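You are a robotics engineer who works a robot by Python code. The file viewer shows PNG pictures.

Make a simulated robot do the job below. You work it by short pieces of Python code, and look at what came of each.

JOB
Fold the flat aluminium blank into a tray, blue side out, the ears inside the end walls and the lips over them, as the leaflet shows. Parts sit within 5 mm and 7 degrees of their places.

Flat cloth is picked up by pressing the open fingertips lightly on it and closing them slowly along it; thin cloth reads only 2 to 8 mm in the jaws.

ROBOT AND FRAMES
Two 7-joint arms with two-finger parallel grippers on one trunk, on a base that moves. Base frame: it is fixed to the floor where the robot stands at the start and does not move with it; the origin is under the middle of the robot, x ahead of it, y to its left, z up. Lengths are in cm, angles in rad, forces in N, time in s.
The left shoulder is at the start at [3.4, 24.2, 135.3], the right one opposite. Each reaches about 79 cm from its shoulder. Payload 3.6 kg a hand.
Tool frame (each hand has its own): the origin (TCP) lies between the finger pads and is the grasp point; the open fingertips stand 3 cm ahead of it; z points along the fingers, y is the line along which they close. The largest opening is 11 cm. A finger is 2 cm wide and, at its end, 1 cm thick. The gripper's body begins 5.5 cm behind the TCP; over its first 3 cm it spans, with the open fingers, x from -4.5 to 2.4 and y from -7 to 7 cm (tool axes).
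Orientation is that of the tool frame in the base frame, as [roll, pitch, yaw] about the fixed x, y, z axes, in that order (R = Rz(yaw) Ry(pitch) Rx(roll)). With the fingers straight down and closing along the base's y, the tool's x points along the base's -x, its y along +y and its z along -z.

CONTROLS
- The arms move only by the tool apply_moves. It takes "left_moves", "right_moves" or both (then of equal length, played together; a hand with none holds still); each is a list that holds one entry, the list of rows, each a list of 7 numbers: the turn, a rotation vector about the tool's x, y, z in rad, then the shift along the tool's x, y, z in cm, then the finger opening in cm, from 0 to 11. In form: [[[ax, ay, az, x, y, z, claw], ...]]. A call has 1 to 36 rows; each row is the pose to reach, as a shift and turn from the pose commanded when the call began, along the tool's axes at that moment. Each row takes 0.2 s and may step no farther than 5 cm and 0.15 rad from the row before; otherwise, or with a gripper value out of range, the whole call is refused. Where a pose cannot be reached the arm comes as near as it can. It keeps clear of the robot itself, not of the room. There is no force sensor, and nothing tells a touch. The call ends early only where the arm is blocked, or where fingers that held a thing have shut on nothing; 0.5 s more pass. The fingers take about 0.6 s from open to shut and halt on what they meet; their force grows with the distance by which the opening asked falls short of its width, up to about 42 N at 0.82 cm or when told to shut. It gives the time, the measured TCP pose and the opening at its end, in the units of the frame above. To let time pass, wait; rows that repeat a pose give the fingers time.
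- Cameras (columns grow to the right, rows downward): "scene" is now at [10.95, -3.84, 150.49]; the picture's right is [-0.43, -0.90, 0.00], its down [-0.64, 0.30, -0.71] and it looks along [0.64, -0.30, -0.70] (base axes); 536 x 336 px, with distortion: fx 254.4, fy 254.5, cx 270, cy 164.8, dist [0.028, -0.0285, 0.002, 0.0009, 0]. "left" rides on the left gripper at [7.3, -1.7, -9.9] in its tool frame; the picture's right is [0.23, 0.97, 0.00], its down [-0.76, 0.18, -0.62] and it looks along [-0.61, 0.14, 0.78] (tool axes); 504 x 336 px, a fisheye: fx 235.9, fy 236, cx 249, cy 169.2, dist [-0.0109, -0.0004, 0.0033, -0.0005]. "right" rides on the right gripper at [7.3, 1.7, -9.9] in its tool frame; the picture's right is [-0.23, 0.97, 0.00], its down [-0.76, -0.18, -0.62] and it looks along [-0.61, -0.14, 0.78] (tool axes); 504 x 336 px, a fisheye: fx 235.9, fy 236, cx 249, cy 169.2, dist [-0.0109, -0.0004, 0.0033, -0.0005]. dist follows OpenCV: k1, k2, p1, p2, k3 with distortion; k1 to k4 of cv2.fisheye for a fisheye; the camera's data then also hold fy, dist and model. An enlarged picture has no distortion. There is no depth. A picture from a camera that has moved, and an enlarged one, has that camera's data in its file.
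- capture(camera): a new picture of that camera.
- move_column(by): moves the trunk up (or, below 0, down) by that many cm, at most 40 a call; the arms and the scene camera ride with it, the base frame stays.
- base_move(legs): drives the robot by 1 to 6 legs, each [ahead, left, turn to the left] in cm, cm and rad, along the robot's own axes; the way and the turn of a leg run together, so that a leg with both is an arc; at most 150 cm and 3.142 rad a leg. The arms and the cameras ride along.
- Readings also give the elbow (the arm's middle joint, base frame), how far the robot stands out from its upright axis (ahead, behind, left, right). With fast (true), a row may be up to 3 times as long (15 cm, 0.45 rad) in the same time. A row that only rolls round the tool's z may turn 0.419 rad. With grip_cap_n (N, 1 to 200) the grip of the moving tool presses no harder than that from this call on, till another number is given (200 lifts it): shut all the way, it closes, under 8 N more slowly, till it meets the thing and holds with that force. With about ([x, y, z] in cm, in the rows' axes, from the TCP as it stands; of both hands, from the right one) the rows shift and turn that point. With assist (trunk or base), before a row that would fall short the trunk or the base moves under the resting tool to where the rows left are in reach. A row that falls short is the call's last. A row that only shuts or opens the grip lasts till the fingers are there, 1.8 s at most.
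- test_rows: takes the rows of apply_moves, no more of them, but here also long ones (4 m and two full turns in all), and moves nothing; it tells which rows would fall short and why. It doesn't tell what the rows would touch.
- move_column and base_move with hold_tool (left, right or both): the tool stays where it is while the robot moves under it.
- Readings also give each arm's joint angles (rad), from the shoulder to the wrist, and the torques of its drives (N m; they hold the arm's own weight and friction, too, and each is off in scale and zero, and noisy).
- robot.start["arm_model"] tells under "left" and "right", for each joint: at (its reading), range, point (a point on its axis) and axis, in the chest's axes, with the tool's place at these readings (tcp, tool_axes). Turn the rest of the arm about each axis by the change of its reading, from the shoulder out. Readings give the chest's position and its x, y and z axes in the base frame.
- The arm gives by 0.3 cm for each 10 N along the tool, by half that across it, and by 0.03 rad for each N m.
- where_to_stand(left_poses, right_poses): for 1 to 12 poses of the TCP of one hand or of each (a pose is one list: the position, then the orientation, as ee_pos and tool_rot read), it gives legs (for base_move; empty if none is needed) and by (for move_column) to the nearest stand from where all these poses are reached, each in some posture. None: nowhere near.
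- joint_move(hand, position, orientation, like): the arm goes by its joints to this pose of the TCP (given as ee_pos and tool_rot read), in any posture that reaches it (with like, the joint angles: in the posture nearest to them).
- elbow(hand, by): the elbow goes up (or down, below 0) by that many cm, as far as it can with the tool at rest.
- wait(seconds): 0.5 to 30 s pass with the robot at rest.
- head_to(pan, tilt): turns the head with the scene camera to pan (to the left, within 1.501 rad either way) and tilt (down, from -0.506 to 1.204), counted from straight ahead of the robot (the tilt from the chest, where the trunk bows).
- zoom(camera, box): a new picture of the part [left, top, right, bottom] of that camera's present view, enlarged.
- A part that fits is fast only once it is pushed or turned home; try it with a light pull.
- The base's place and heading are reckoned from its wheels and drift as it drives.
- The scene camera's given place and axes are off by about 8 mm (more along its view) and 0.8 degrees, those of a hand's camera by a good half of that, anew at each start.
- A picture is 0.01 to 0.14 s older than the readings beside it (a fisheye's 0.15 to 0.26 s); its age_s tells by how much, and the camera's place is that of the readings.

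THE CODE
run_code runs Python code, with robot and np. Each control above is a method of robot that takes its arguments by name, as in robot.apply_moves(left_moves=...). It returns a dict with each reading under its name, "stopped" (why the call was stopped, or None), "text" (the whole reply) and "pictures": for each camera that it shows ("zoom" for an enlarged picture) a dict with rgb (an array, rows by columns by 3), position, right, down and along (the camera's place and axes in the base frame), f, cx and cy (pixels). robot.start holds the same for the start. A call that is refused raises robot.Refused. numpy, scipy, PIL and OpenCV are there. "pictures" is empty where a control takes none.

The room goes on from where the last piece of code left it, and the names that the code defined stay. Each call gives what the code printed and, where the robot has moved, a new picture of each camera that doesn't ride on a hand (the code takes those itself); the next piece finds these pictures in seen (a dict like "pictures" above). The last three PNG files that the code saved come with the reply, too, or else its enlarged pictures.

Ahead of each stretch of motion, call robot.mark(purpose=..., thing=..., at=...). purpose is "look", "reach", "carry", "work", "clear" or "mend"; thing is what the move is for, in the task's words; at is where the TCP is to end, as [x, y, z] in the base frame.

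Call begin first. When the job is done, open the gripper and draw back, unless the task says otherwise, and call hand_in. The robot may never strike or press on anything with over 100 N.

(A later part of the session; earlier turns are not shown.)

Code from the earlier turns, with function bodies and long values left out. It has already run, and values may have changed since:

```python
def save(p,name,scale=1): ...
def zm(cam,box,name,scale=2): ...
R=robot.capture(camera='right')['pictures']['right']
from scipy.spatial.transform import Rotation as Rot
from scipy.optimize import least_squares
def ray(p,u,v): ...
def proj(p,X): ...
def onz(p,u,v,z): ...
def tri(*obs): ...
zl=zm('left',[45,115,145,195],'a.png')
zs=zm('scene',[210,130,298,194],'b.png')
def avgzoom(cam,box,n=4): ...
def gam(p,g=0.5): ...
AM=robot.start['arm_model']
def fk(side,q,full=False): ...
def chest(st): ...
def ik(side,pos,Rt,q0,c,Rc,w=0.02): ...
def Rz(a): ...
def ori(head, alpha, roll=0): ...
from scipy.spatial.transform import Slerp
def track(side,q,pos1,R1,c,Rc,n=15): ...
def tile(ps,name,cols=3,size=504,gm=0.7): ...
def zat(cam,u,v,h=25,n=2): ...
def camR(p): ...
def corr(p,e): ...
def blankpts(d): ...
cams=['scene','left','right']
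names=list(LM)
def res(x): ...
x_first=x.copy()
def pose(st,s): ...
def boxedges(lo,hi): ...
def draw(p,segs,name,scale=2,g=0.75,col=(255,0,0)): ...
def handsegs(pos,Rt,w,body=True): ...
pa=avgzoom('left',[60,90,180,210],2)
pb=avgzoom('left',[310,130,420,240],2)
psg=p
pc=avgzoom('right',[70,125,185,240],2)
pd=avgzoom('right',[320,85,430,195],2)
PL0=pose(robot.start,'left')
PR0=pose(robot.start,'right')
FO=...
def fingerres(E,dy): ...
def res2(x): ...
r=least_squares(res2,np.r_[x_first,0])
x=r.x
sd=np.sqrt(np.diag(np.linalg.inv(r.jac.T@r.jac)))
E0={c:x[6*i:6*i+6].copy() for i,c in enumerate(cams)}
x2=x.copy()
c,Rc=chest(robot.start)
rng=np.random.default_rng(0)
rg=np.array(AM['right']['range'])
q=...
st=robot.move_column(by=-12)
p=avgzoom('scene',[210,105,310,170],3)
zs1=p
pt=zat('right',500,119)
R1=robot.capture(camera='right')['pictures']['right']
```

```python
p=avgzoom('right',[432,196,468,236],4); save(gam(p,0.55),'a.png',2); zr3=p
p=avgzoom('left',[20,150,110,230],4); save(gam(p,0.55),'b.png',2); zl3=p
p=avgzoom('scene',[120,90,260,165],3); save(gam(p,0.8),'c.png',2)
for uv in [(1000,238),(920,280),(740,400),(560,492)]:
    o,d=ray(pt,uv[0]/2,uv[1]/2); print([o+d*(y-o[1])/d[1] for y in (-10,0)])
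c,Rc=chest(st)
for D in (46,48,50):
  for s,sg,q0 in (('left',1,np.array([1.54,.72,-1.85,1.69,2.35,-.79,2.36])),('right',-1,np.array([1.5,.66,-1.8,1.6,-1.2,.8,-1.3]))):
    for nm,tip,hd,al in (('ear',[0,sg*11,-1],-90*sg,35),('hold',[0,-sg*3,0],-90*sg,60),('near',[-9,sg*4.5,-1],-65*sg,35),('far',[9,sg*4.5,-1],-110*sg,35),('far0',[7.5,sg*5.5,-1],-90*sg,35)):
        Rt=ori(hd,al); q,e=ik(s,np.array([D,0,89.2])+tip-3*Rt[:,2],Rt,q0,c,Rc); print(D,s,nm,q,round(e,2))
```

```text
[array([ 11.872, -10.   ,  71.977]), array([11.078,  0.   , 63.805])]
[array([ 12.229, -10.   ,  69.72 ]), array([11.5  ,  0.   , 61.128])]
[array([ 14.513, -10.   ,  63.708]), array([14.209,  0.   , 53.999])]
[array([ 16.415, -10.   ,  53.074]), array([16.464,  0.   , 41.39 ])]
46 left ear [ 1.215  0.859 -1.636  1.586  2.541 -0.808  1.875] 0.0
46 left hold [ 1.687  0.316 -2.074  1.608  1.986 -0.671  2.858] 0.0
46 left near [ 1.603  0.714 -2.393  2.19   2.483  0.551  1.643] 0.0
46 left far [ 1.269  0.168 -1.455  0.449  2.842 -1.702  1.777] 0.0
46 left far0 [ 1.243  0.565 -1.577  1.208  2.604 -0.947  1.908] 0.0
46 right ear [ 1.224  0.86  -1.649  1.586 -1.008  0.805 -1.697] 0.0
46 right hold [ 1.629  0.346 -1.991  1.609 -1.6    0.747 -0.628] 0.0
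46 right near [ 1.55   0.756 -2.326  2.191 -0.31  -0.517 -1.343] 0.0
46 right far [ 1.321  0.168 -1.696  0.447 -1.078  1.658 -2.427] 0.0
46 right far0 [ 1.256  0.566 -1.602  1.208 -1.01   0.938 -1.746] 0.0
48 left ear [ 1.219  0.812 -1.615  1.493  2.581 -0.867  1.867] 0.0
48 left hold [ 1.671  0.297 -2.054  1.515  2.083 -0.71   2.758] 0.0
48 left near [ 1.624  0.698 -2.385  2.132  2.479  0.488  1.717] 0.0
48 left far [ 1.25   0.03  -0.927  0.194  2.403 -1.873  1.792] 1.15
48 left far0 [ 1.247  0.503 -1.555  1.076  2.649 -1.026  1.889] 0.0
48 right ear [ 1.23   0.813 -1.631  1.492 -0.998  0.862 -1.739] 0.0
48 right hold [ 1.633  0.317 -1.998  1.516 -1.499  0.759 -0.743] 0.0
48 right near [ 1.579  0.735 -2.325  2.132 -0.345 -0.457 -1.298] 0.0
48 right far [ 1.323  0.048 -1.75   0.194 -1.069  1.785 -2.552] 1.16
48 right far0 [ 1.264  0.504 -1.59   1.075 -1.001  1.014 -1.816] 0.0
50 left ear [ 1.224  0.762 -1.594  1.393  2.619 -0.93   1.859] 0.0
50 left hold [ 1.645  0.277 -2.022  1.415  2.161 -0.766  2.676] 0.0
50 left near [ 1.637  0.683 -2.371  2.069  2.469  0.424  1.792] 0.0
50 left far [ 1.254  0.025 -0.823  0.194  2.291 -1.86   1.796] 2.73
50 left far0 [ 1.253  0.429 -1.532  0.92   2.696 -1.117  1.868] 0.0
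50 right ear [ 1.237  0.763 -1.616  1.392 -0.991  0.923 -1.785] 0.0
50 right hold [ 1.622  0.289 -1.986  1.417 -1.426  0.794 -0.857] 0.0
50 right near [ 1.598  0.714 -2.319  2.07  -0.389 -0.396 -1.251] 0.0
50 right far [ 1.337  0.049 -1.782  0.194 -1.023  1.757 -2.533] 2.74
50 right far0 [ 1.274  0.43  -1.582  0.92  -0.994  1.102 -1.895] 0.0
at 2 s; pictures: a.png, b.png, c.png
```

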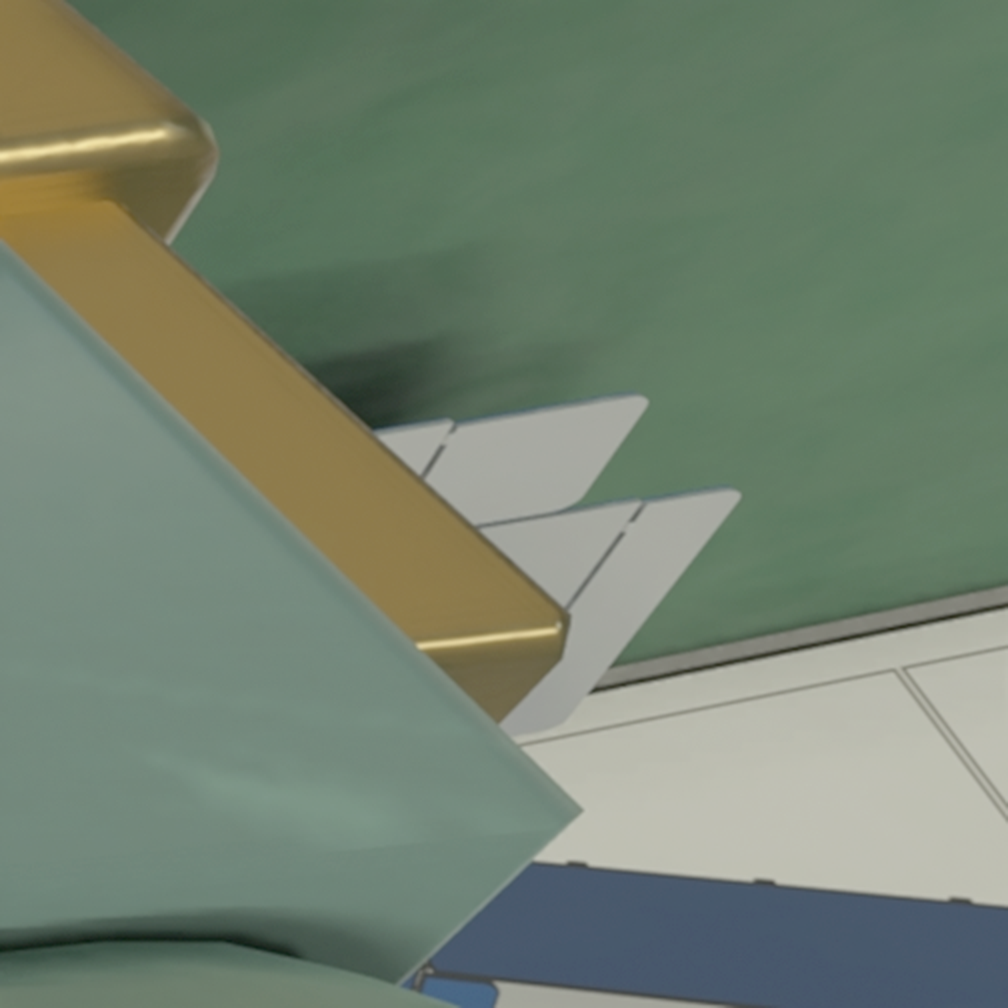

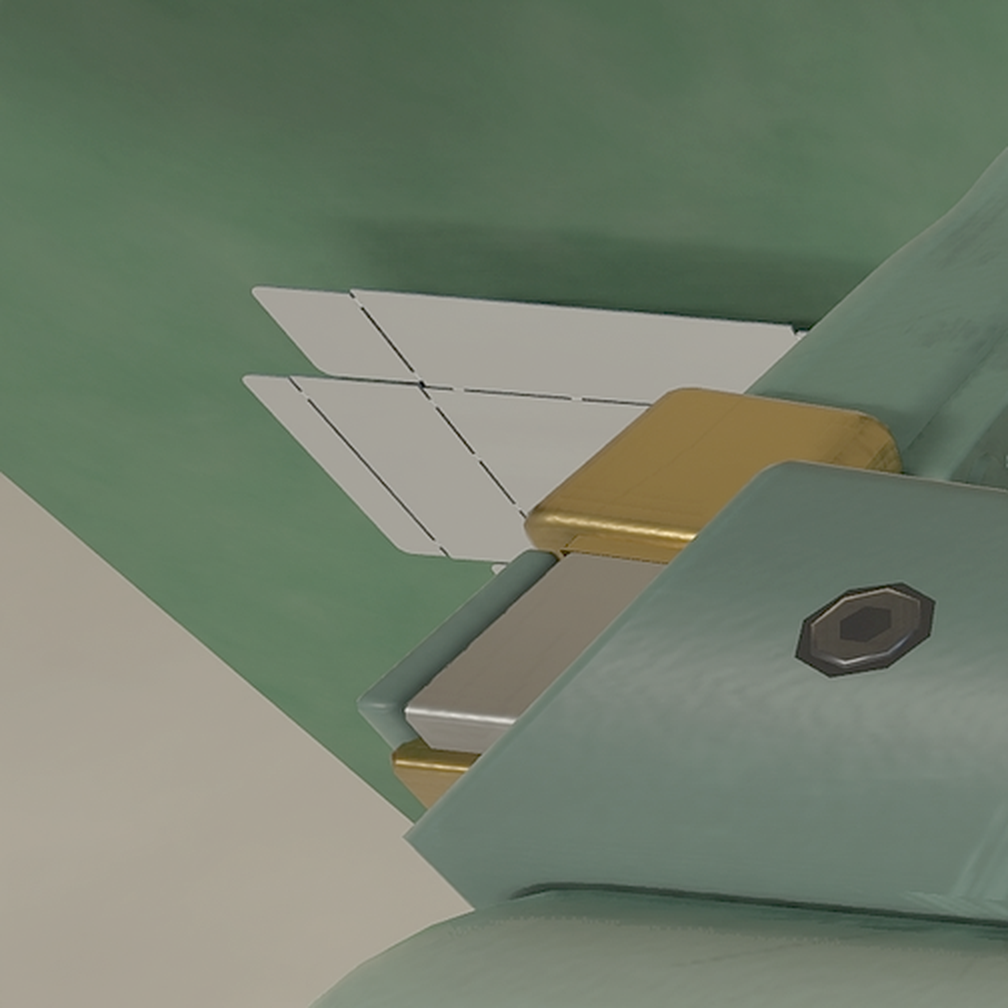

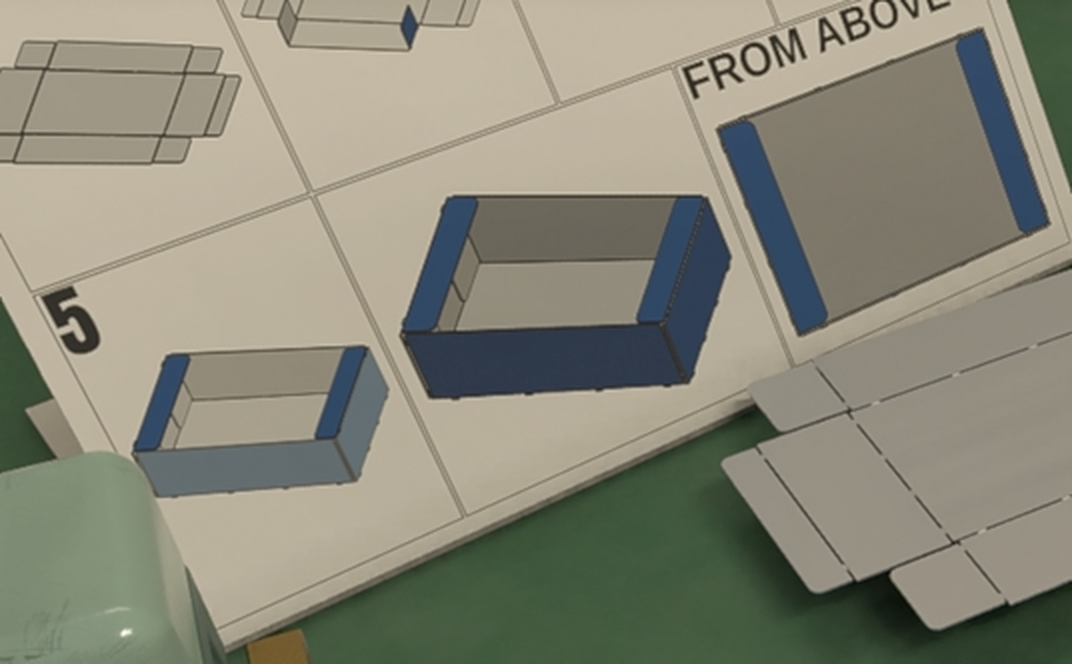

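```python
q=corr(pt,E0['right'])
for uv,z in [((240,595),5),((240,595),8),((178,575),2),((195,455),7),((300,586),17),((400,562),17),((550,500),17),((215,480),15)]: print(uv,onz(q,uv[0]/2,uv[1]/2,z))
print('legs',onz(q,287/2,797/2,0),onz(q,303/2,792/2,0))
yaw=0.107; tgt=np.array([71.6,-27.5,0])+Rz(yaw)@[-46.5,1.5,0]; print(tgt)
for P in ([58.6,-52,0],onz(q,287/2,797/2,0)): print(Rz(-yaw)@(np.array(P)-tgt))
```

```text
(240, 595) [ 18.772 -11.911   5.   ]
(240, 595) [ 18.728 -13.307   8.   ]
(178, 575) [ 14.116 -20.53    2.   ]
(195, 455) [  2.499 -21.054   7.   ]
(300, 586) [19.538 -9.436 17.   ]
(400, 562) [20.107  3.418 17.   ]
(550, 500) [18.27  20.528 17.   ]
(215, 480) [  6.37  -21.416  15.   ]
legs [52.353  4.235 -0.   ] [52.133  7.19   0.   ]
[ 25.206 -30.975   0.   ]
[ 30.958 -24.472   0.   ]
[30.752 32.109 -0.   ]
at 2 s; pictures: none, as the robot has not moved
```

```python
print(onz(R,130/2,345/2,0),onz(R,190/2,420/2,0))
tgt=np.array([71.6,-27.5,0])+Rz(yaw)@[-45,0,0]
robot.mark(purpose='reach',thing='aluminium blank',at=list((tgt+Rz(yaw)@[40.7,5,108.8]).round(1)))
st=robot.base_move(legs=[[float(tgt[0]-.1),float(tgt[1]-.12),0.0],[0,0,yaw]]) if False else None
# one arc: body-frame way that ends at the target
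th=yaw; V=np.array([[np.sin(th),-(1-np.cos(th))],[1-np.cos(th),np.sin(th)]])/th
way=np.linalg.solve(V,tgt[:2]-[.1,.12]); print(way,tgt)
st=robot.base_move(legs=[[float(way[0]),float(way[1]),th]]); print(st['text'])
robot.mark(purpose='look',thing='aluminium blank',at=st['left_ee_pos'])
st=robot.head_to(pan=0.0,tilt=0.8); print(st['text'])
```

```text
[  81.344 -248.633    0.   ] [ 130.837 -246.693    0.   ]
[ 24.997 -33.826] [ 26.857 -32.306   0.   ]
clock: 5.7
left_ee_pos: [66.48, -22.35, 108.62]
left_tool_rot: [3.141, -0.001, -3.037]
left_gripper_width: 11.02
left_joint angles: [2.129, 0.342, -1.934, 1.885, 2.367, -1.503, 1.847]
left_joint torques: [11.06, 1.75, 9.94, -1.81, -0.02, 0.2, 0.08]
left_elbow: [56.51, 3.75, 135.25]
right_ee_pos: [56.63, -94.23, 106.04]
right_tool_rot: [-3.142, 0.0, -3.036]
right_gripper_width: 11.01
right_joint angles: [1.485, 0.396, 1.408, 1.658, 0.895, 2.295, 0.284]
right_joint torques: [10.74, 3.8, -7.23, -0.02, 0.16, 0.14, 0.05]
right_elbow: [63.38, -67.02, 118.12]
trunk travel left (down, up): [-34.7, 41.6]
robot x, y, heading: [26.52, -31.71, 0.105]
stands out: [46.2, 29.8, 38.5, 72.4]
chest position: [30.17, -31.31, 123.33]
chest axes: [[0.9886, 0.1041, -0.1088], [-0.1047, 0.9945, 0.0], [0.1082, 0.0114, 0.9941]]
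head pan, tilt: [-0.443, 0.78]
clock: 7.0
left_ee_pos: [66.5, -22.34, 108.6]
left_tool_rot: [3.141, -0.001, -3.037]
left_gripper_width: 11.02
left_joint angles: [2.129, 0.342, -1.934, 1.885, 2.367, -1.503, 1.847]
left_joint torques: [11.13, 1.03, 9.94, -2.28, 0.05, 0.14, 0.06]
left_elbow: [56.51, 3.75, 135.25]
right_ee_pos: [56.65, -94.23, 106.01]
right_tool_rot: [-3.142, 0.0, -3.036]
right_gripper_width: 11.01
right_joint angles: [1.485, 0.396, 1.408, 1.658, 0.895, 2.295, 0.284]
right_joint torques: [11.0, 4.06, -7.26, -0.32, 0.09, 0.1, 0.01]
right_elbow: [63.38, -67.02, 118.12]
trunk travel left (down, up): [-34.7, 41.6]
robot x, y, heading: [26.5, -31.69, 0.105]
stands out: [46.2, 29.8, 38.5, 72.4]
chest position: [30.2, -31.3, 123.32]
chest axes: [[0.9886, 0.1041, -0.1092], [-0.1047, 0.9945, 0.0002], [0.1086, 0.0113, 0.994]]
head pan, tilt: [0.0, 0.798]
at 7 s; pictures: scene
```

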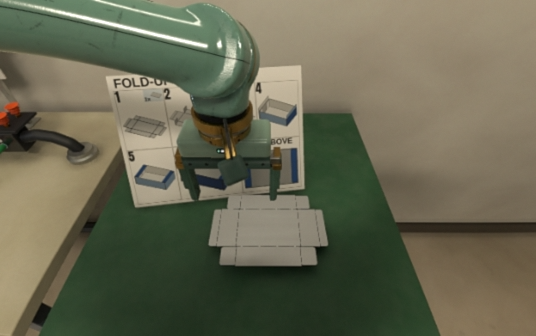

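```python
st1=st
zs2=avgzoom('scene',[198,186,338,274],3); save(gam(zs2,0.7),'a.png',2)
L2=robot.capture(camera='left')['pictures']['left']; save(gam(L2,.7),'b.png',2)
R2=robot.capture(camera='right')['pictures']['right']; print(proj(R2,[[71.6,-27.5,88]]))
try:
    zr4=avgzoom('right',[484,190,504,240],3); save(gam(zr4,.6),'c.png',2); print(proj(zr4,[[71.6,-27.5,88]]))
except Exception as e: print(e)
```

```text
[[516.393 144.228]]
[[522.326 -87.465]]
at 7 s; pictures: a.png, b.png, c.png
```

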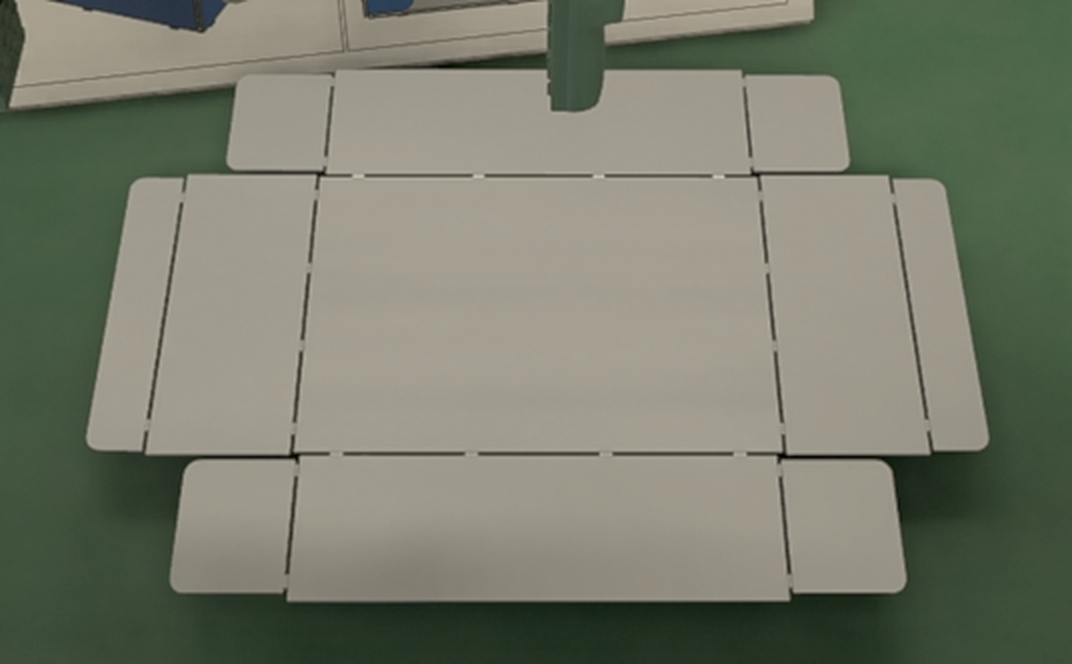

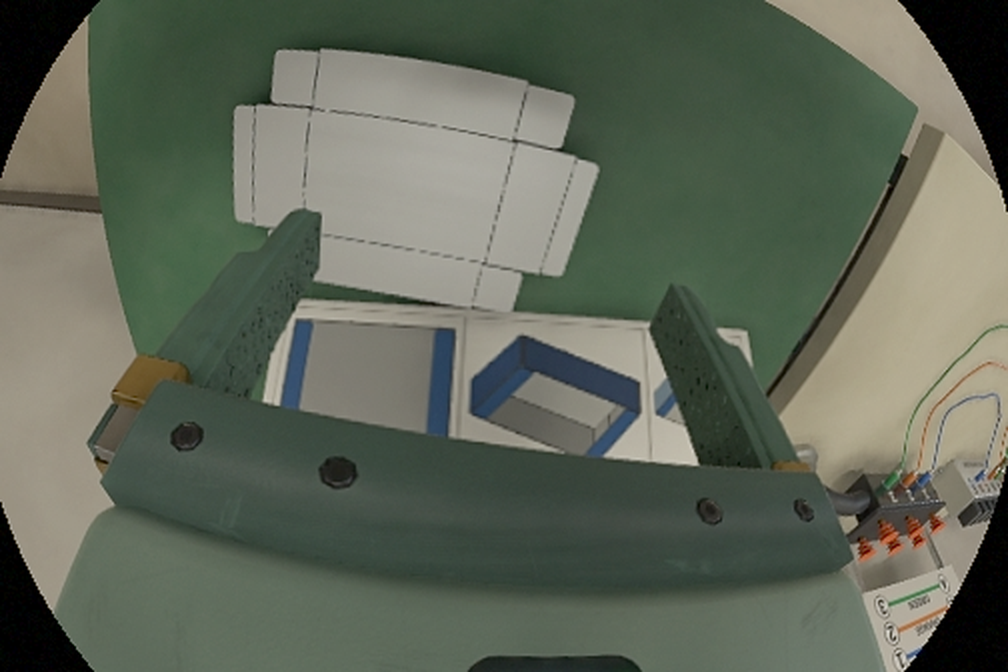

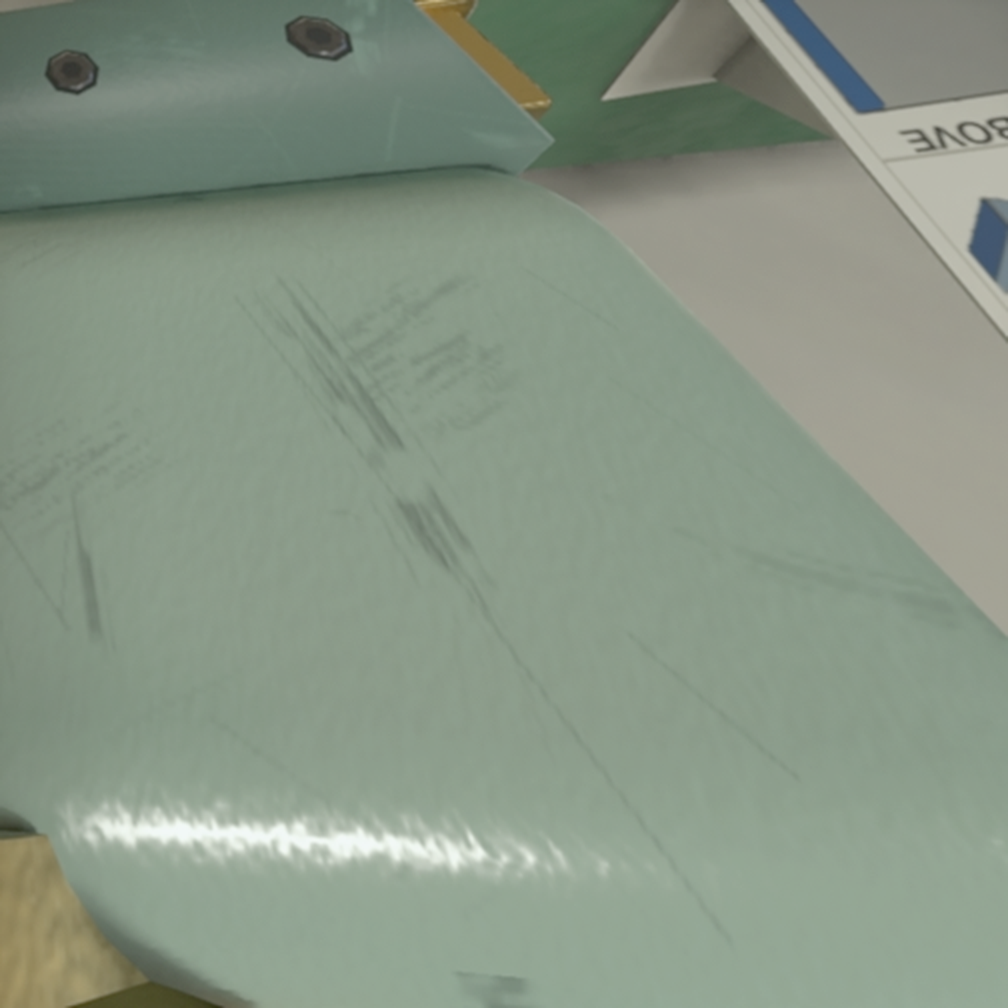

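```python
zl4=avgzoom('left',[112,15,305,165],3); save(gam(zl4,.7),'a.png',3)
zr4=avgzoom('right',[490,130,504,160],3); save(gam(zr4,.6),'c.png',2); print(proj(zr4,[[71.6,-27.5,88]]),zr4['f'])
```

```text
[[951.444 209.02 ]] 1735.5
at 7 s; pictures: a.png, c.png
```

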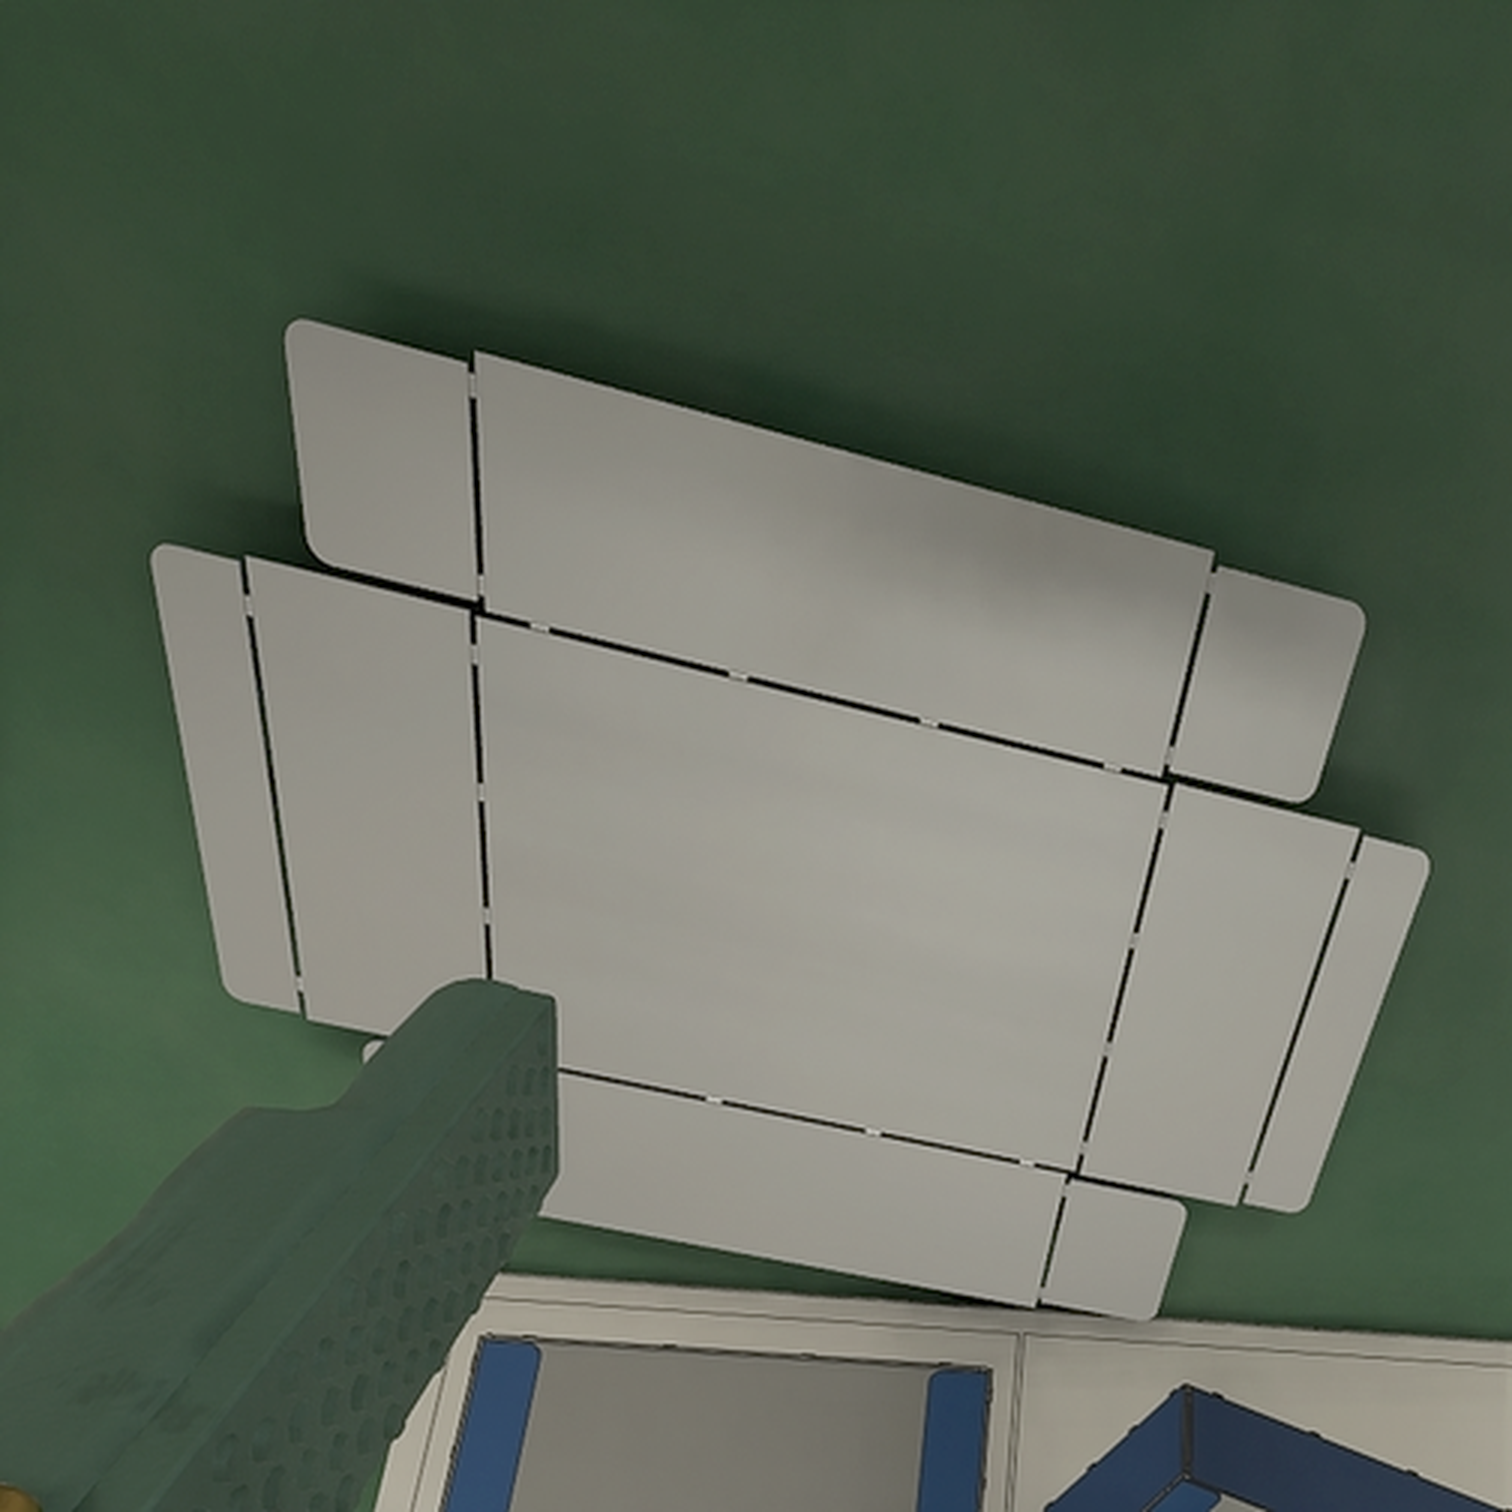

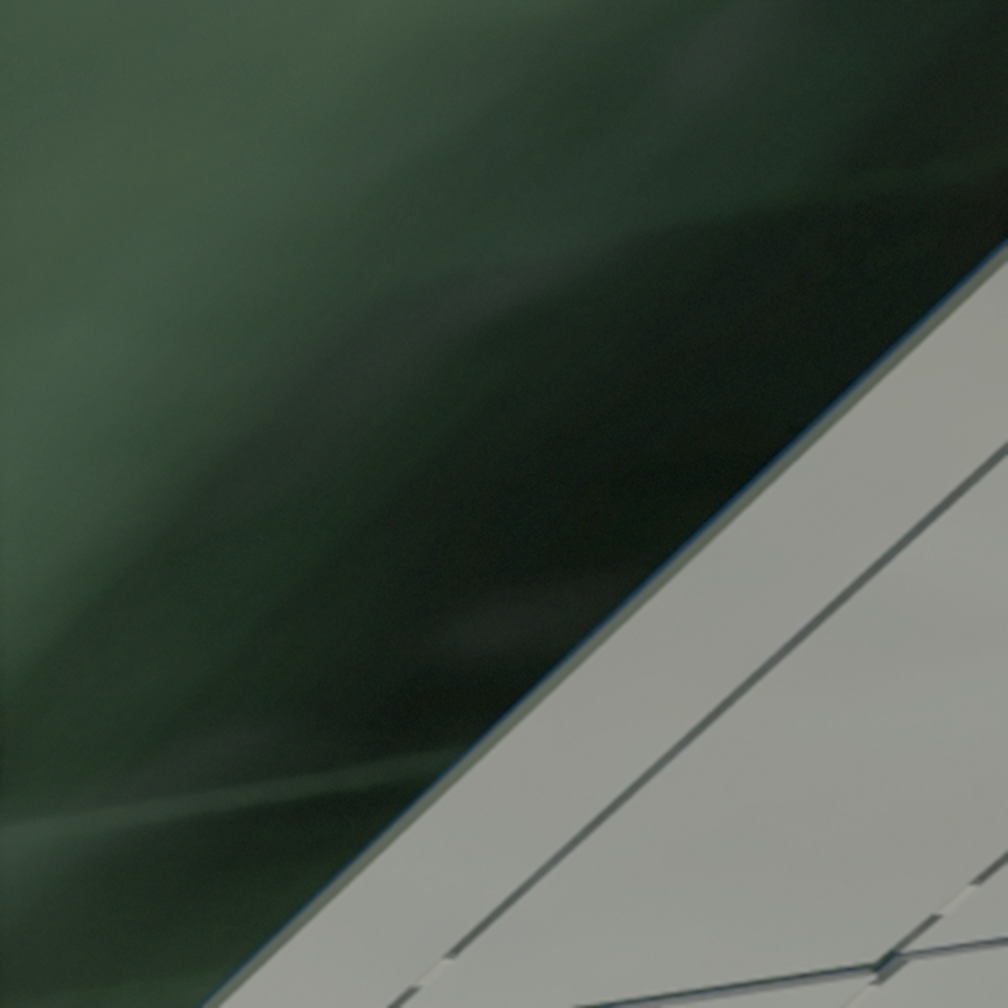

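```python
zr5=avgzoom('right',[482,118,504,160],4); save(gam(zr5,.5),'c.png',2); print(proj(zr5,[[71.6,-27.5,88]]),zr5['f'])
p=avgzoom('left',[140,40,275,90],4); save(gam(p,.4),'a.png',3)
```

```text
[[765.354 277.803]] 1139.5
at 7 s; pictures: c.png, a.png
```

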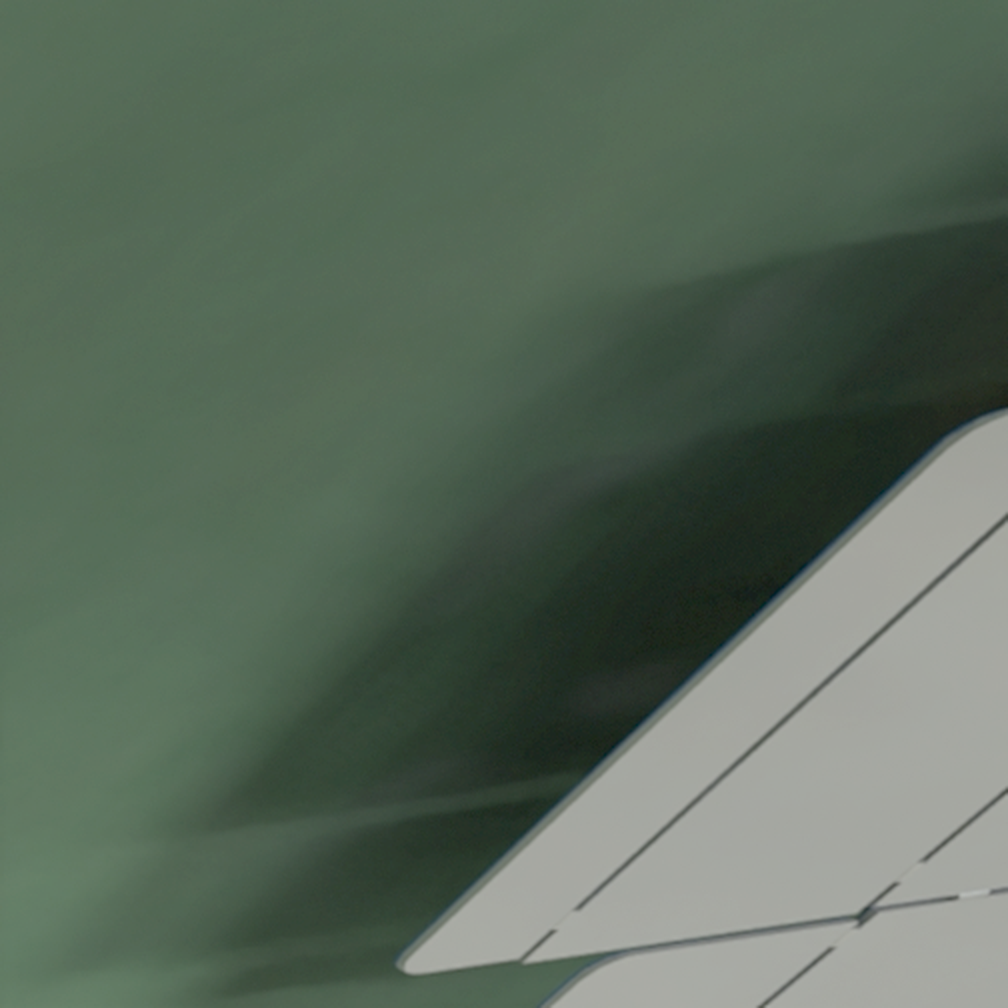

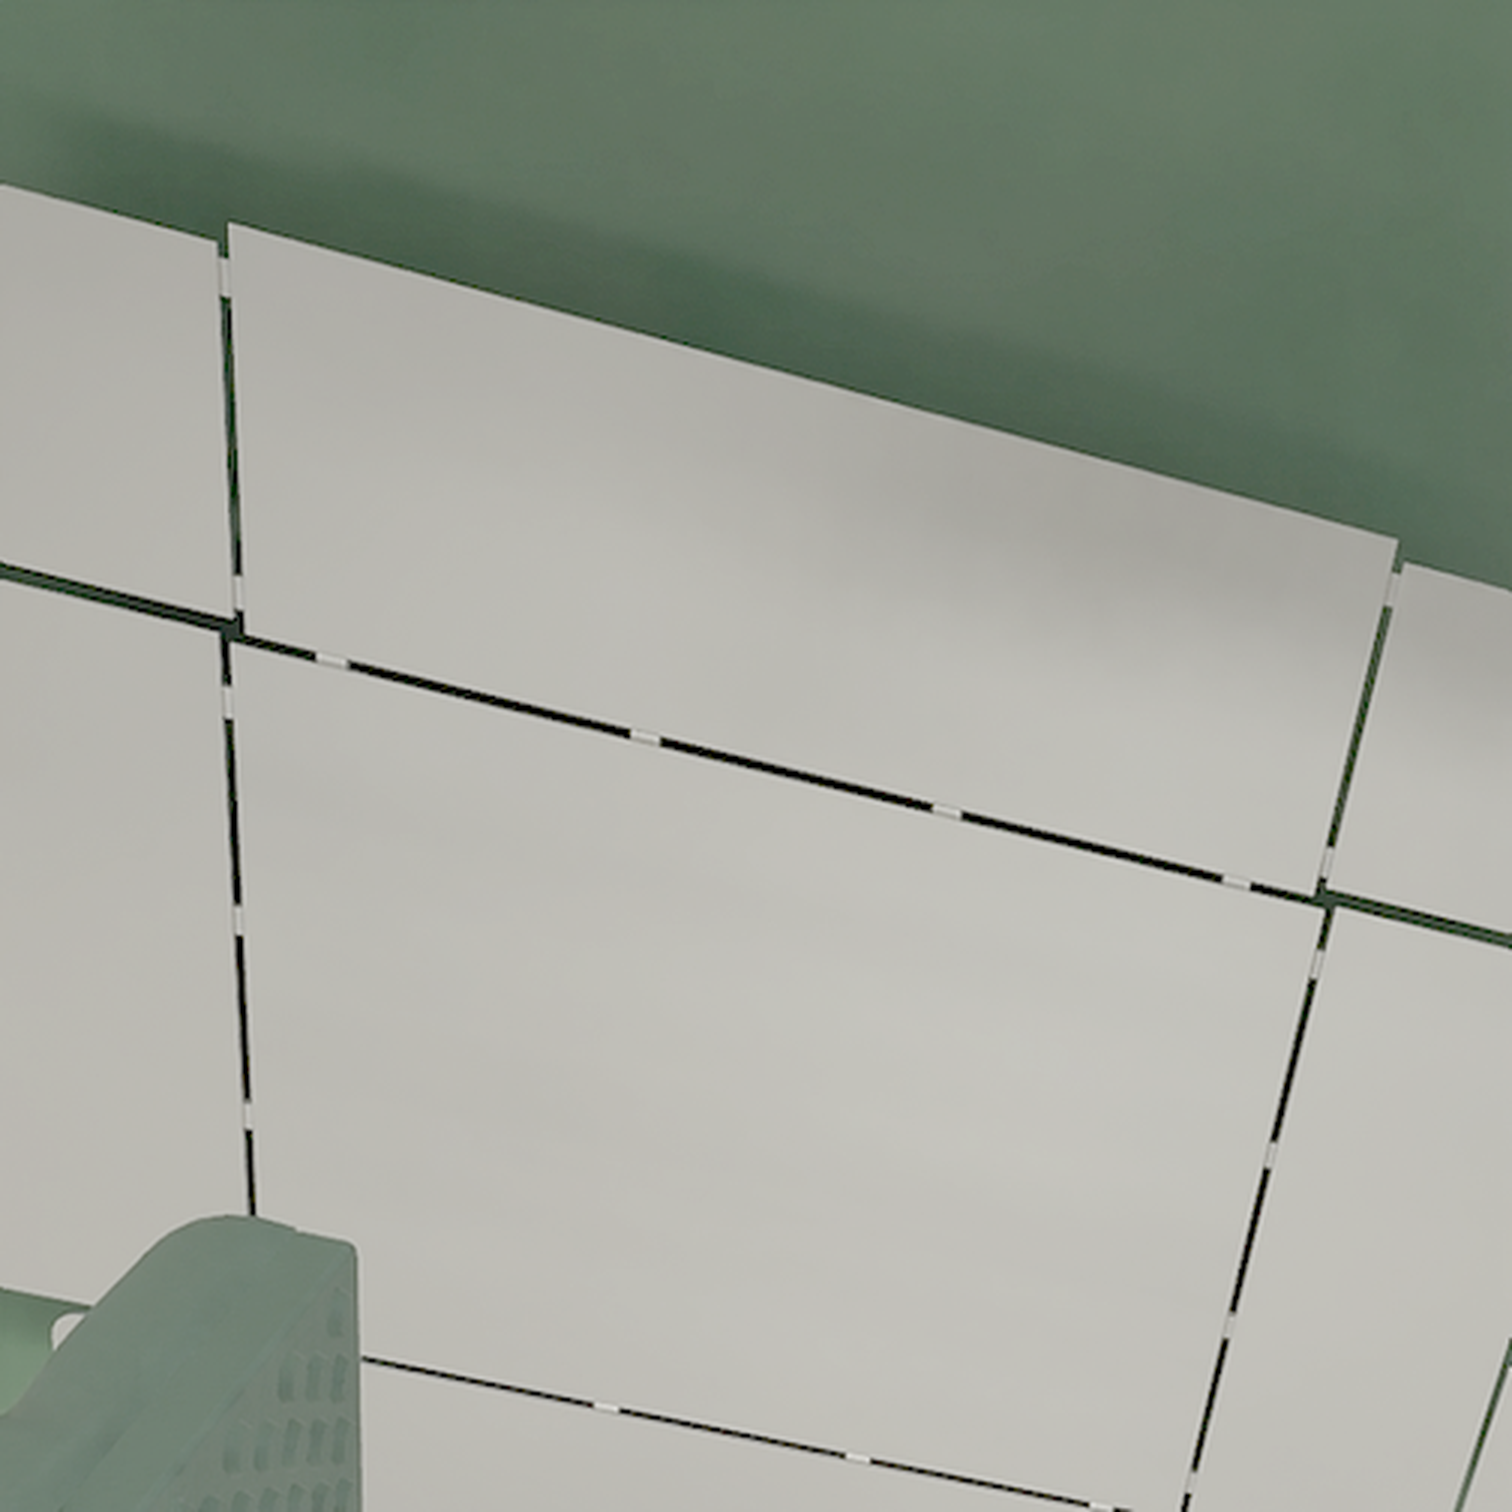

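```python
from scipy.ndimage import map_coordinates, gaussian_filter1d
DN=['a','b','w','g','e','eo','h','l','ah','al']
dims=np.array([4.5,6.58,3.9,.17,3.0,.13,4.0,1.63,4.47,4.35])
def flatsegs(d):
    a,b,w,g,e,eo,h,l,ah,al=d; S_=[]
    for sx in (-1,1):
        S_.append(('slot',[sx*a,-b+.4,0],[sx*a,b-.4,0],None))
        S_.append(('edge',[sx*(a+w),-b+.5,0],[sx*(a+w),b-.5,0],[sx,0,0]))
    for sy in (-1,1):
        S_.append(('slot',[-a+.3,sy*b,0],[a-.3,sy*b,0],None))
        S_.append(('slot',[-a+.3,sy*(b+h),0],[a-.3,sy*(b+h),0],None))
        S_.append(('edge',[-al+.6,sy*(b+h+l),0],[al-.6,sy*(b+h+l),0],[0,sy,0]))
        for sx in (-1,1):
            S_.append(('slot',[sx*(a+.8),sy*(b-g),0],[sx*(a+w-.8),sy*(b-g),0],None))
            S_.append(('edge',[sx*(a+.7),sy*(b-g+e),0],[sx*(a+w-.7),sy*(b-g+e),0],[0,sy,0]))
            S_.append(('edge',[sx*(a+w-eo),sy*(b-g+.3),0],[sx*(a+w-eo),sy*(b-g+e-.6),0],[sx,0,0]))
            S_.append(('edge',[sx*ah,sy*(b+3.1),0],[sx*ah,sy*(b+h-.2),0],[sx,0,0]))
            S_.append(('edge',[sx*al,sy*(b+h+.25),0],[sx*al,sy*(b+h+l-.55),0],[sx,0,0]))
    return S_
def BR(B): return Rot.from_euler('xyz',[B[4],B[5],B[3]]).as_matrix() if len(B)>4 else Rz(B[3])
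def toW(B,P): return np.array(P,float)@BR(B).T+B[:3]
def detect(p,q,B,d,rad=5):
    img=p['rgb'].astype(float); G=(img[...,0]+img[...,2])/2; out=[]
    ts=np.arange(-rad-3,rad+3.01,.25)
    for i,(ty,A,C,nrm) in enumerate(flatsegs(d)):
        A=np.array(A);C=np.array(C); n=max(2,int(np.linalg.norm(A-C)/.5))
        X=toW(B,np.linspace(A,C,n))
        if ((X-q['position'])@q['along']).min()<1: continue
        uv=proj(q,X); dd=uv[-1]-uv[0]; dd/=np.linalg.norm(dd); nn=np.array([-dd[1],dd[0]])
        if nrm is not None and (proj(q,toW(B,A+.1*np.array(nrm)))[0]-uv[0])@nn<0: nn=-nn
        for u,Xi in zip(uv,X):
            wpx=max(1.0,.1*q['f']/np.linalg.norm(Xi-q['position']))
            ts=np.arange(-rad-3-wpx,rad+3.01+wpx,.25)
            Pp=u+ts[:,None]*nn
            if Pp.min()<1 or Pp[:,0].max()>G.shape[1]-2 or Pp[:,1].max()>G.shape[0]-2: continue
            pr=map_coordinates(G,Pp[:,::-1].T,order=1); gr=map_coordinates(img[...,1],Pp[:,::-1].T,order=1)
            grey=lambda k:gr[k]<1.1*pr[k] and pr[k]>45
            if ty=='slot':
                s=gaussian_filter1d(pr,wpx*1.6); m=int(8+4*wpx); k=m+np.argmin(s[m:-m])
                if not(grey(k-m) and grey(k+m)) or s[k]>.8*min(pr[k-m],pr[k+m]): continue
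                ww=np.clip(.9*min(pr[k-m],pr[k+m])-pr[k-m:k+m+1],0,None); ww=np.minimum(ww,.6*ww.max()); t=(ww@ts[k-m:k+m+1])/ww.sum()
            else:
                s=gaussian_filter1d(pr,3,order=1); k=10+np.argmin(s[10:-10])
                if not grey(k-10) or pr[k+10]>.7*pr[k-10]: continue
                t=ts[k]
            out.append((i,*(u+t*nn)))
    return np.array(out)
def lineres(q,B,d,ob):
    S_=flatsegs(d); A=proj(q,toW(B,[s[1] for s in S_])); C=proj(q,toW(B,[s[2] for s in S_])); i=ob[:,0].astype(int)
    dd=C-A; dd/=np.linalg.norm(dd,axis=1)[:,None]; w=ob[:,1:]-A[i]
    return dd[i,0]*w[:,1]-dd[i,1]*w[:,0]
def fitone(p,q,B,d,rads=(14,6,3)):
    B=np.r_[B[:4],0,0]
    B0=B.copy()
    for rad in rads:
        ob=detect(p,q,B,d,rad)
        r=least_squares(lambda b:np.r_[lineres(q,b,d,ob),(b-B0)/[1,1,1,.1,.01,.01]],B,loss='soft_l1',f_scale=.5); B=r.x
    return B,ob,np.median(abs(r.fun))
Bk=np.array([71.7,-27.4,89.2,.107]); VIEWS=[]
for c,p in (('scene',zs2),('left',zl4)):
    b,ob,e=fitone(p,corr(p,E0[c]),Bk,dims); print(c,b,len(ob),e); VIEWS.append((c,p,ob,1))
for c,p in (('scene',zs),('scene',zs1),('left',zl),('left',zl3)):
    b,ob,e=fitone(p,corr(p,E0[c]),x2[18:22],dims,(4,2)); print(c,b,len(ob),e); VIEWS.append((c,p,ob,0))
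draw(corr(zr5,E0['right']),[(toW(Bk,s[1]),toW(Bk,s[2])) for s in flatsegs(dims)],'a.png')
```

```text
scene [ 71.25  -27.211  89.398   0.107   0.002  -0.002] 235 0.4853778725892535
left [ 71.33  -27.381  89.26    0.105   0.002   0.002] 224 0.5283070085451336
scene [ 71.492 -27.341  89.469   0.111   0.002  -0.001] 224 0.3686726420540729
scene [ 71.481 -27.389  89.377   0.111   0.002  -0.002] 218 0.3814381633243728
left [ 71.442 -27.282  89.521   0.116   0.01   -0.004] 108 0.24759052011097832
left [ 71.158 -27.358  89.347   0.117   0.011  -0.005] 95 0.16721062674399612
at 7 s; pictures: a.png
```

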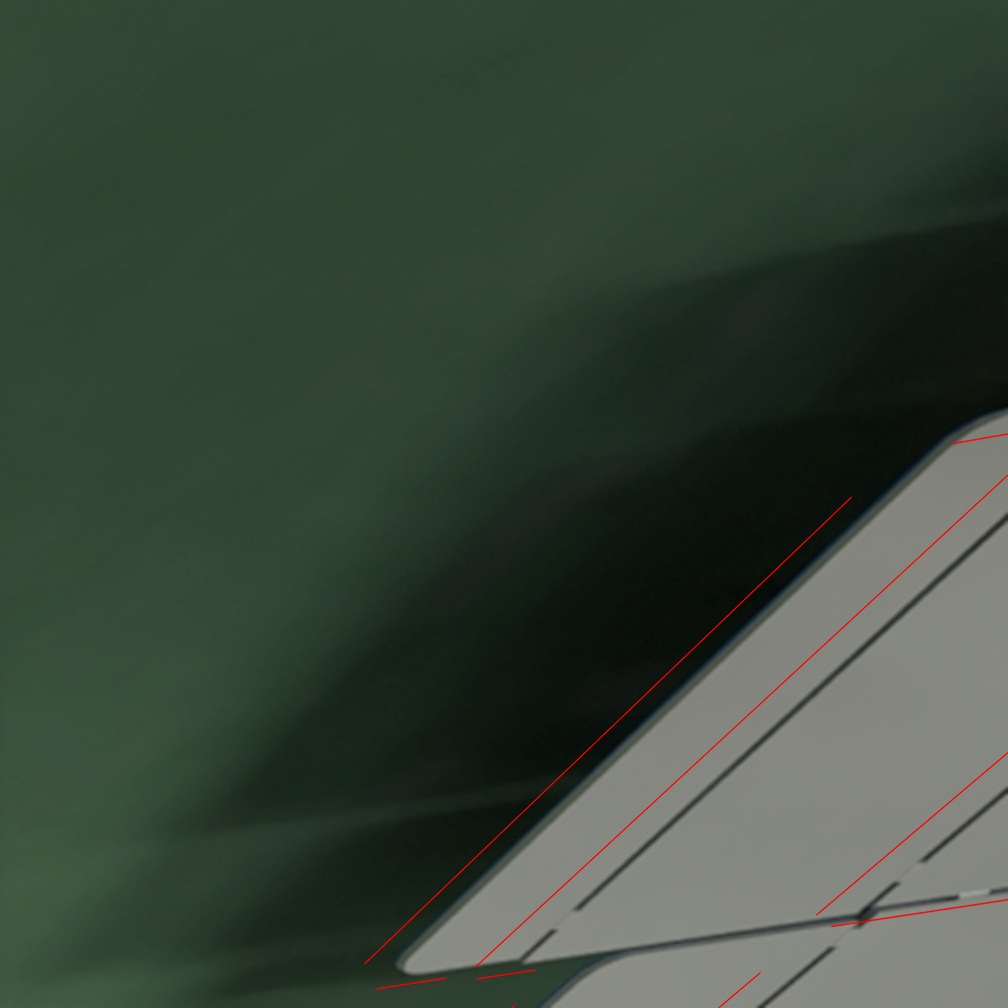

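```python
Bk=np.array([71.35,-27.3,89.25,.106])
b,ob,e=fitone(zr5,corr(zr5,E0['right']),np.array([71.5,-27.0,89.4,.106]),dims,(12,5,3)); print(b,len(ob),e)
def rpy(Rm): return [float(v) for v in Rot.from_matrix(Rm).as_euler('xyz')]
c,Rc=chest(st)
Rt=Rz(Bk[3])@ori(90,50); P=toW(Bk,[-3,-19,13])
q,e=ik('right',P,Rt,np.array([1.4,.8,-1.7,1.7,-1.2,.9,-1.5]),c,Rc); print(q,e,P)
robot.mark(purpose='reach',thing='floor of the aluminium blank',at=[float(v) for v in P])
try:
    st=robot.joint_move(hand='right',position=[float(v) for v in P],orientation=rpy(Rt),like=[float(v) for v in q]); print(st['text'])
except robot.Refused as ex: print('refused',ex)
```

```text
[ 71.269 -27.153  89.343   0.114   0.001   0.003] 37 0.1269060209976942
[ 1.628  1.133 -1.718  1.985 -1.402  1.072 -1.232] 1.767603391648193e-05 [ 70.377 -46.511 102.25 ]
clock: 12.0
left_ee_pos: [66.5, -22.34, 108.59]
left_tool_rot: [3.141, -0.001, -3.037]
left_gripper_width: 11.02
left_joint angles: [2.131, 0.342, -1.934, 1.885, 2.368, -1.504, 1.847]
left_joint torques: [11.73, 1.96, 9.97, -2.17, 0.06, 0.12, 0.08]
left_elbow: [56.51, 3.75, 135.25]
right_ee_pos: [70.2, -46.52, 102.15]
right_tool_rot: [3.14, -0.703, 1.677]
right_gripper_width: 11.01
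right_joint angles: [1.593, 1.14, -1.674, 1.995, -1.422, 1.082, -1.223]
right_joint torques: [11.94, 2.36, 8.35, -0.61, 0.4, -0.03, 0.09]
right_elbow: [52.85, -80.37, 121.57]
trunk travel left (down, up): [-34.7, 41.6]
robot x, y, heading: [26.5, -31.7, 0.105]
stands out: [49.2, 29.8, 38.5, 58.1]
chest position: [30.3, -31.39, 123.24]
chest axes: [[0.9885, 0.1041, -0.1098], [-0.1047, 0.9945, 0.0001], [0.1092, 0.0113, 0.994]]
head pan, tilt: [0.0, 0.798]
at 12 s; pictures: scene
```

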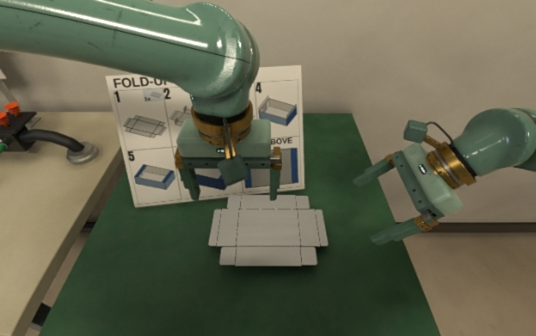

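```python
from scipy.spatial import cKDTree
def lookat(cam,X,pad=6,n=2,E=None):
    p=robot.capture(camera=cam)['pictures'][cam]; uv=proj(corr(p,(E or E0)[cam]),X); H,W=p['rgb'].shape[:2]
    lo=np.clip(uv.min(0)-pad,0,[W-8,H-8]); hi=np.clip(uv.max(0)+pad,8,[W,H])
    return avgzoom(cam,[int(lo[0]),int(lo[1]),int(hi[0]),int(hi[1])],n)
OUT=np.array([[sx*x,sy*y,0] for sx in(-1,1) for sy in(-1,1) for x,y in((8.4,9.5),(4.5,12.3))])
zr6=lookat('right',toW(Bk,OUT)); b,ob,e=fitone(zr6,corr(zr6,E0['right']),Bk,dims); print(b,len(ob),e); VIEWS.append(('right',zr6,ob,1))
draw(corr(zr6,E0['right']),[(toW(b,s[1]),toW(b,s[2])) for s in flatsegs(dims)],'a.png')
p=avgzoom('scene',[340,105,536,255],2); draw(corr(p,E0['scene']),handsegs(*pose(st,'right'),11),'b.png',3); psg2=p; PR2=pose(st,'right')
def boxcloud(lo,hi,step=.5):
    ax=[np.linspace(l,h,max(2,int(np.ceil((h-l)/step))+1)) for l,h in zip(lo,hi)]
    G=np.stack(np.meshgrid(*ax,indexing='ij'),-1).reshape(-1,3)
    return G[((G==lo)|(G==hi)).any(1)]
BODY=np.vstack([boxcloud([-4.5,-7,-9.5],[2.4,7,-5.5]),boxcloud([5.5,-3.7,-12.5],[9.8,3.7,-8.5]),[[5*np.cos(t),5*np.sin(t),z] for t in np.linspace(0,6.28,30) for z in np.linspace(-24,-9.5,15)]])
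def cloud(P,Rt,w):
    F=[boxcloud([-1,w/2,0],[1,w/2+1,3],.25),boxcloud([-1,w/2,-5.5],[1,w/2+1.55,0.2],.25)]
    F=np.vstack(F); return np.vstack([F,F*[1,-1,1],BODY])@Rt.T+P
ZT=85.8
LF0=np.array([74.6,5.1,86.7]); LFu=np.array([11.3,-40.2,0]); LFv=np.array([14.4,3.6,25.9])
LEAF=np.array([LF0+a*LFu+b*LFv for a in np.linspace(0,1,80) for b in np.linspace(0,1,60)]); LT=cKDTree(LEAF)
CMD={s:[*pose(st,s),11.] for s in('left','right')}
def check(paths):
    n=max(len(v) for v in paths.values()); out={}
    for i in range(n):
        C={s:cloud(*(paths[s][min(i,len(paths[s])-1)] if s in paths else CMD[s])) for s in CMD}
        v={'hands':cKDTree(C['left']).query(C['right'])[0].min()}
        for s in paths: v[s+' table']=C[s][:,2].min()-ZT; v[s+' leaflet']=LT.query(C[s])[0].min()
        for k in v: out[k]=min(out.get(k,99),round(float(v[k]),2))
    return out
def torows(s,path):
    P0,R0,_=CMD[s]
    return [[[float(v) for v in np.r_[Rot.from_matrix(R0.T@R_).as_rotvec(),R0.T@(P-P0),w]] for P,R_,w in path]]
def pad(paths):
    n=max(len(v) for v in paths.values()); return {s:list(v)+[v[-1]]*(n-len(v)) for s,v in paths.items()}
def test(paths):
    paths=pad(paths); print(check(paths)); print(robot.test_rows(**{s+'_moves':torows(s,v) for s,v in paths.items()})['text'])
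def toB(P): return (np.array(P)-Bk[:3])@Rz(Bk[3])
LOG=[]
def report(st):
    for s in CMD:
        P,R_=pose(st,s); print(s,'tcpB',toB(P),'err',(P-CMD[s][0])@Rz(Bk[3]),'rot',Rot.from_matrix(R_@CMD[s][1].T).as_rotvec()@Rz(Bk[3]),'w',st[s+'_gripper_width'],'q',st[s+'_joint angles'],'tau',st[s+'_joint torques'])
    print('stopped',st['stopped'],'chest',st['chest position'],'clock',st['clock'])
def go(paths,**kw):
    global st
    paths=pad(paths)
    st=robot.apply_moves(**{s+'_moves':torows(s,v) for s,v in paths.items()},**kw)
    for s,v in paths.items(): CMD[s]=list(v[-1])
    LOG.append(({k:v for k,v in st.items() if k!='pictures'},{s:list(CMD[s]) for s in CMD})); report(st)
    if st['stopped']: print(st['text'])
    return st
def line(A,Bp,n,ease=True,via=None):
    sl=Slerp([0,1],Rot.from_matrix([A[1],Bp[1]])); out=[]
    for t in np.linspace(0,1,n+1)[1:]:
        u=(.5*t+.5*t*t*(3-2*t)) if ease else t
        P=A[0]+(Bp[0]-A[0])*u if via is None else (1-u)**2*A[0]+2*u*(1-u)*via+u*u*Bp[0]
        out.append([P,sl(min(u,1)).as_matrix(),A[2]+(Bp[2]-A[2])*u])
    return out
UP=np.array([1.,0,3]); LOW=np.array([-1.,0,3])
def hp(s,pt,feat,alpha,w,psi=0,roll=0):
    Rt=Rz(Bk[3])@ori((90 if s=='right' else -90)+psi,alpha,roll); return [toW(Bk[:4],pt)-Rt@feat,Rt,w]
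def fl(v): return [round(float(x),1) for x in v]
paths={'left':line(CMD['left'],hp('left',[0,11.5,2.5],UP,35,11),17),'right':line(CMD['right'],hp('right',[0,1.5,3],LOW,50,4),17)}
test(paths)
```

```text
[ 71.538 -27.783  89.155   0.12   -0.006  -0.029] 181 0.6247185875518202
{'hands': 8.95, 'left table': 4.31, 'left leaflet': 3.89, 'right table': 6.45, 'right leaflet': 10.18}
every row is in reach
at 12 s; pictures: scene, a.png, b.png
```

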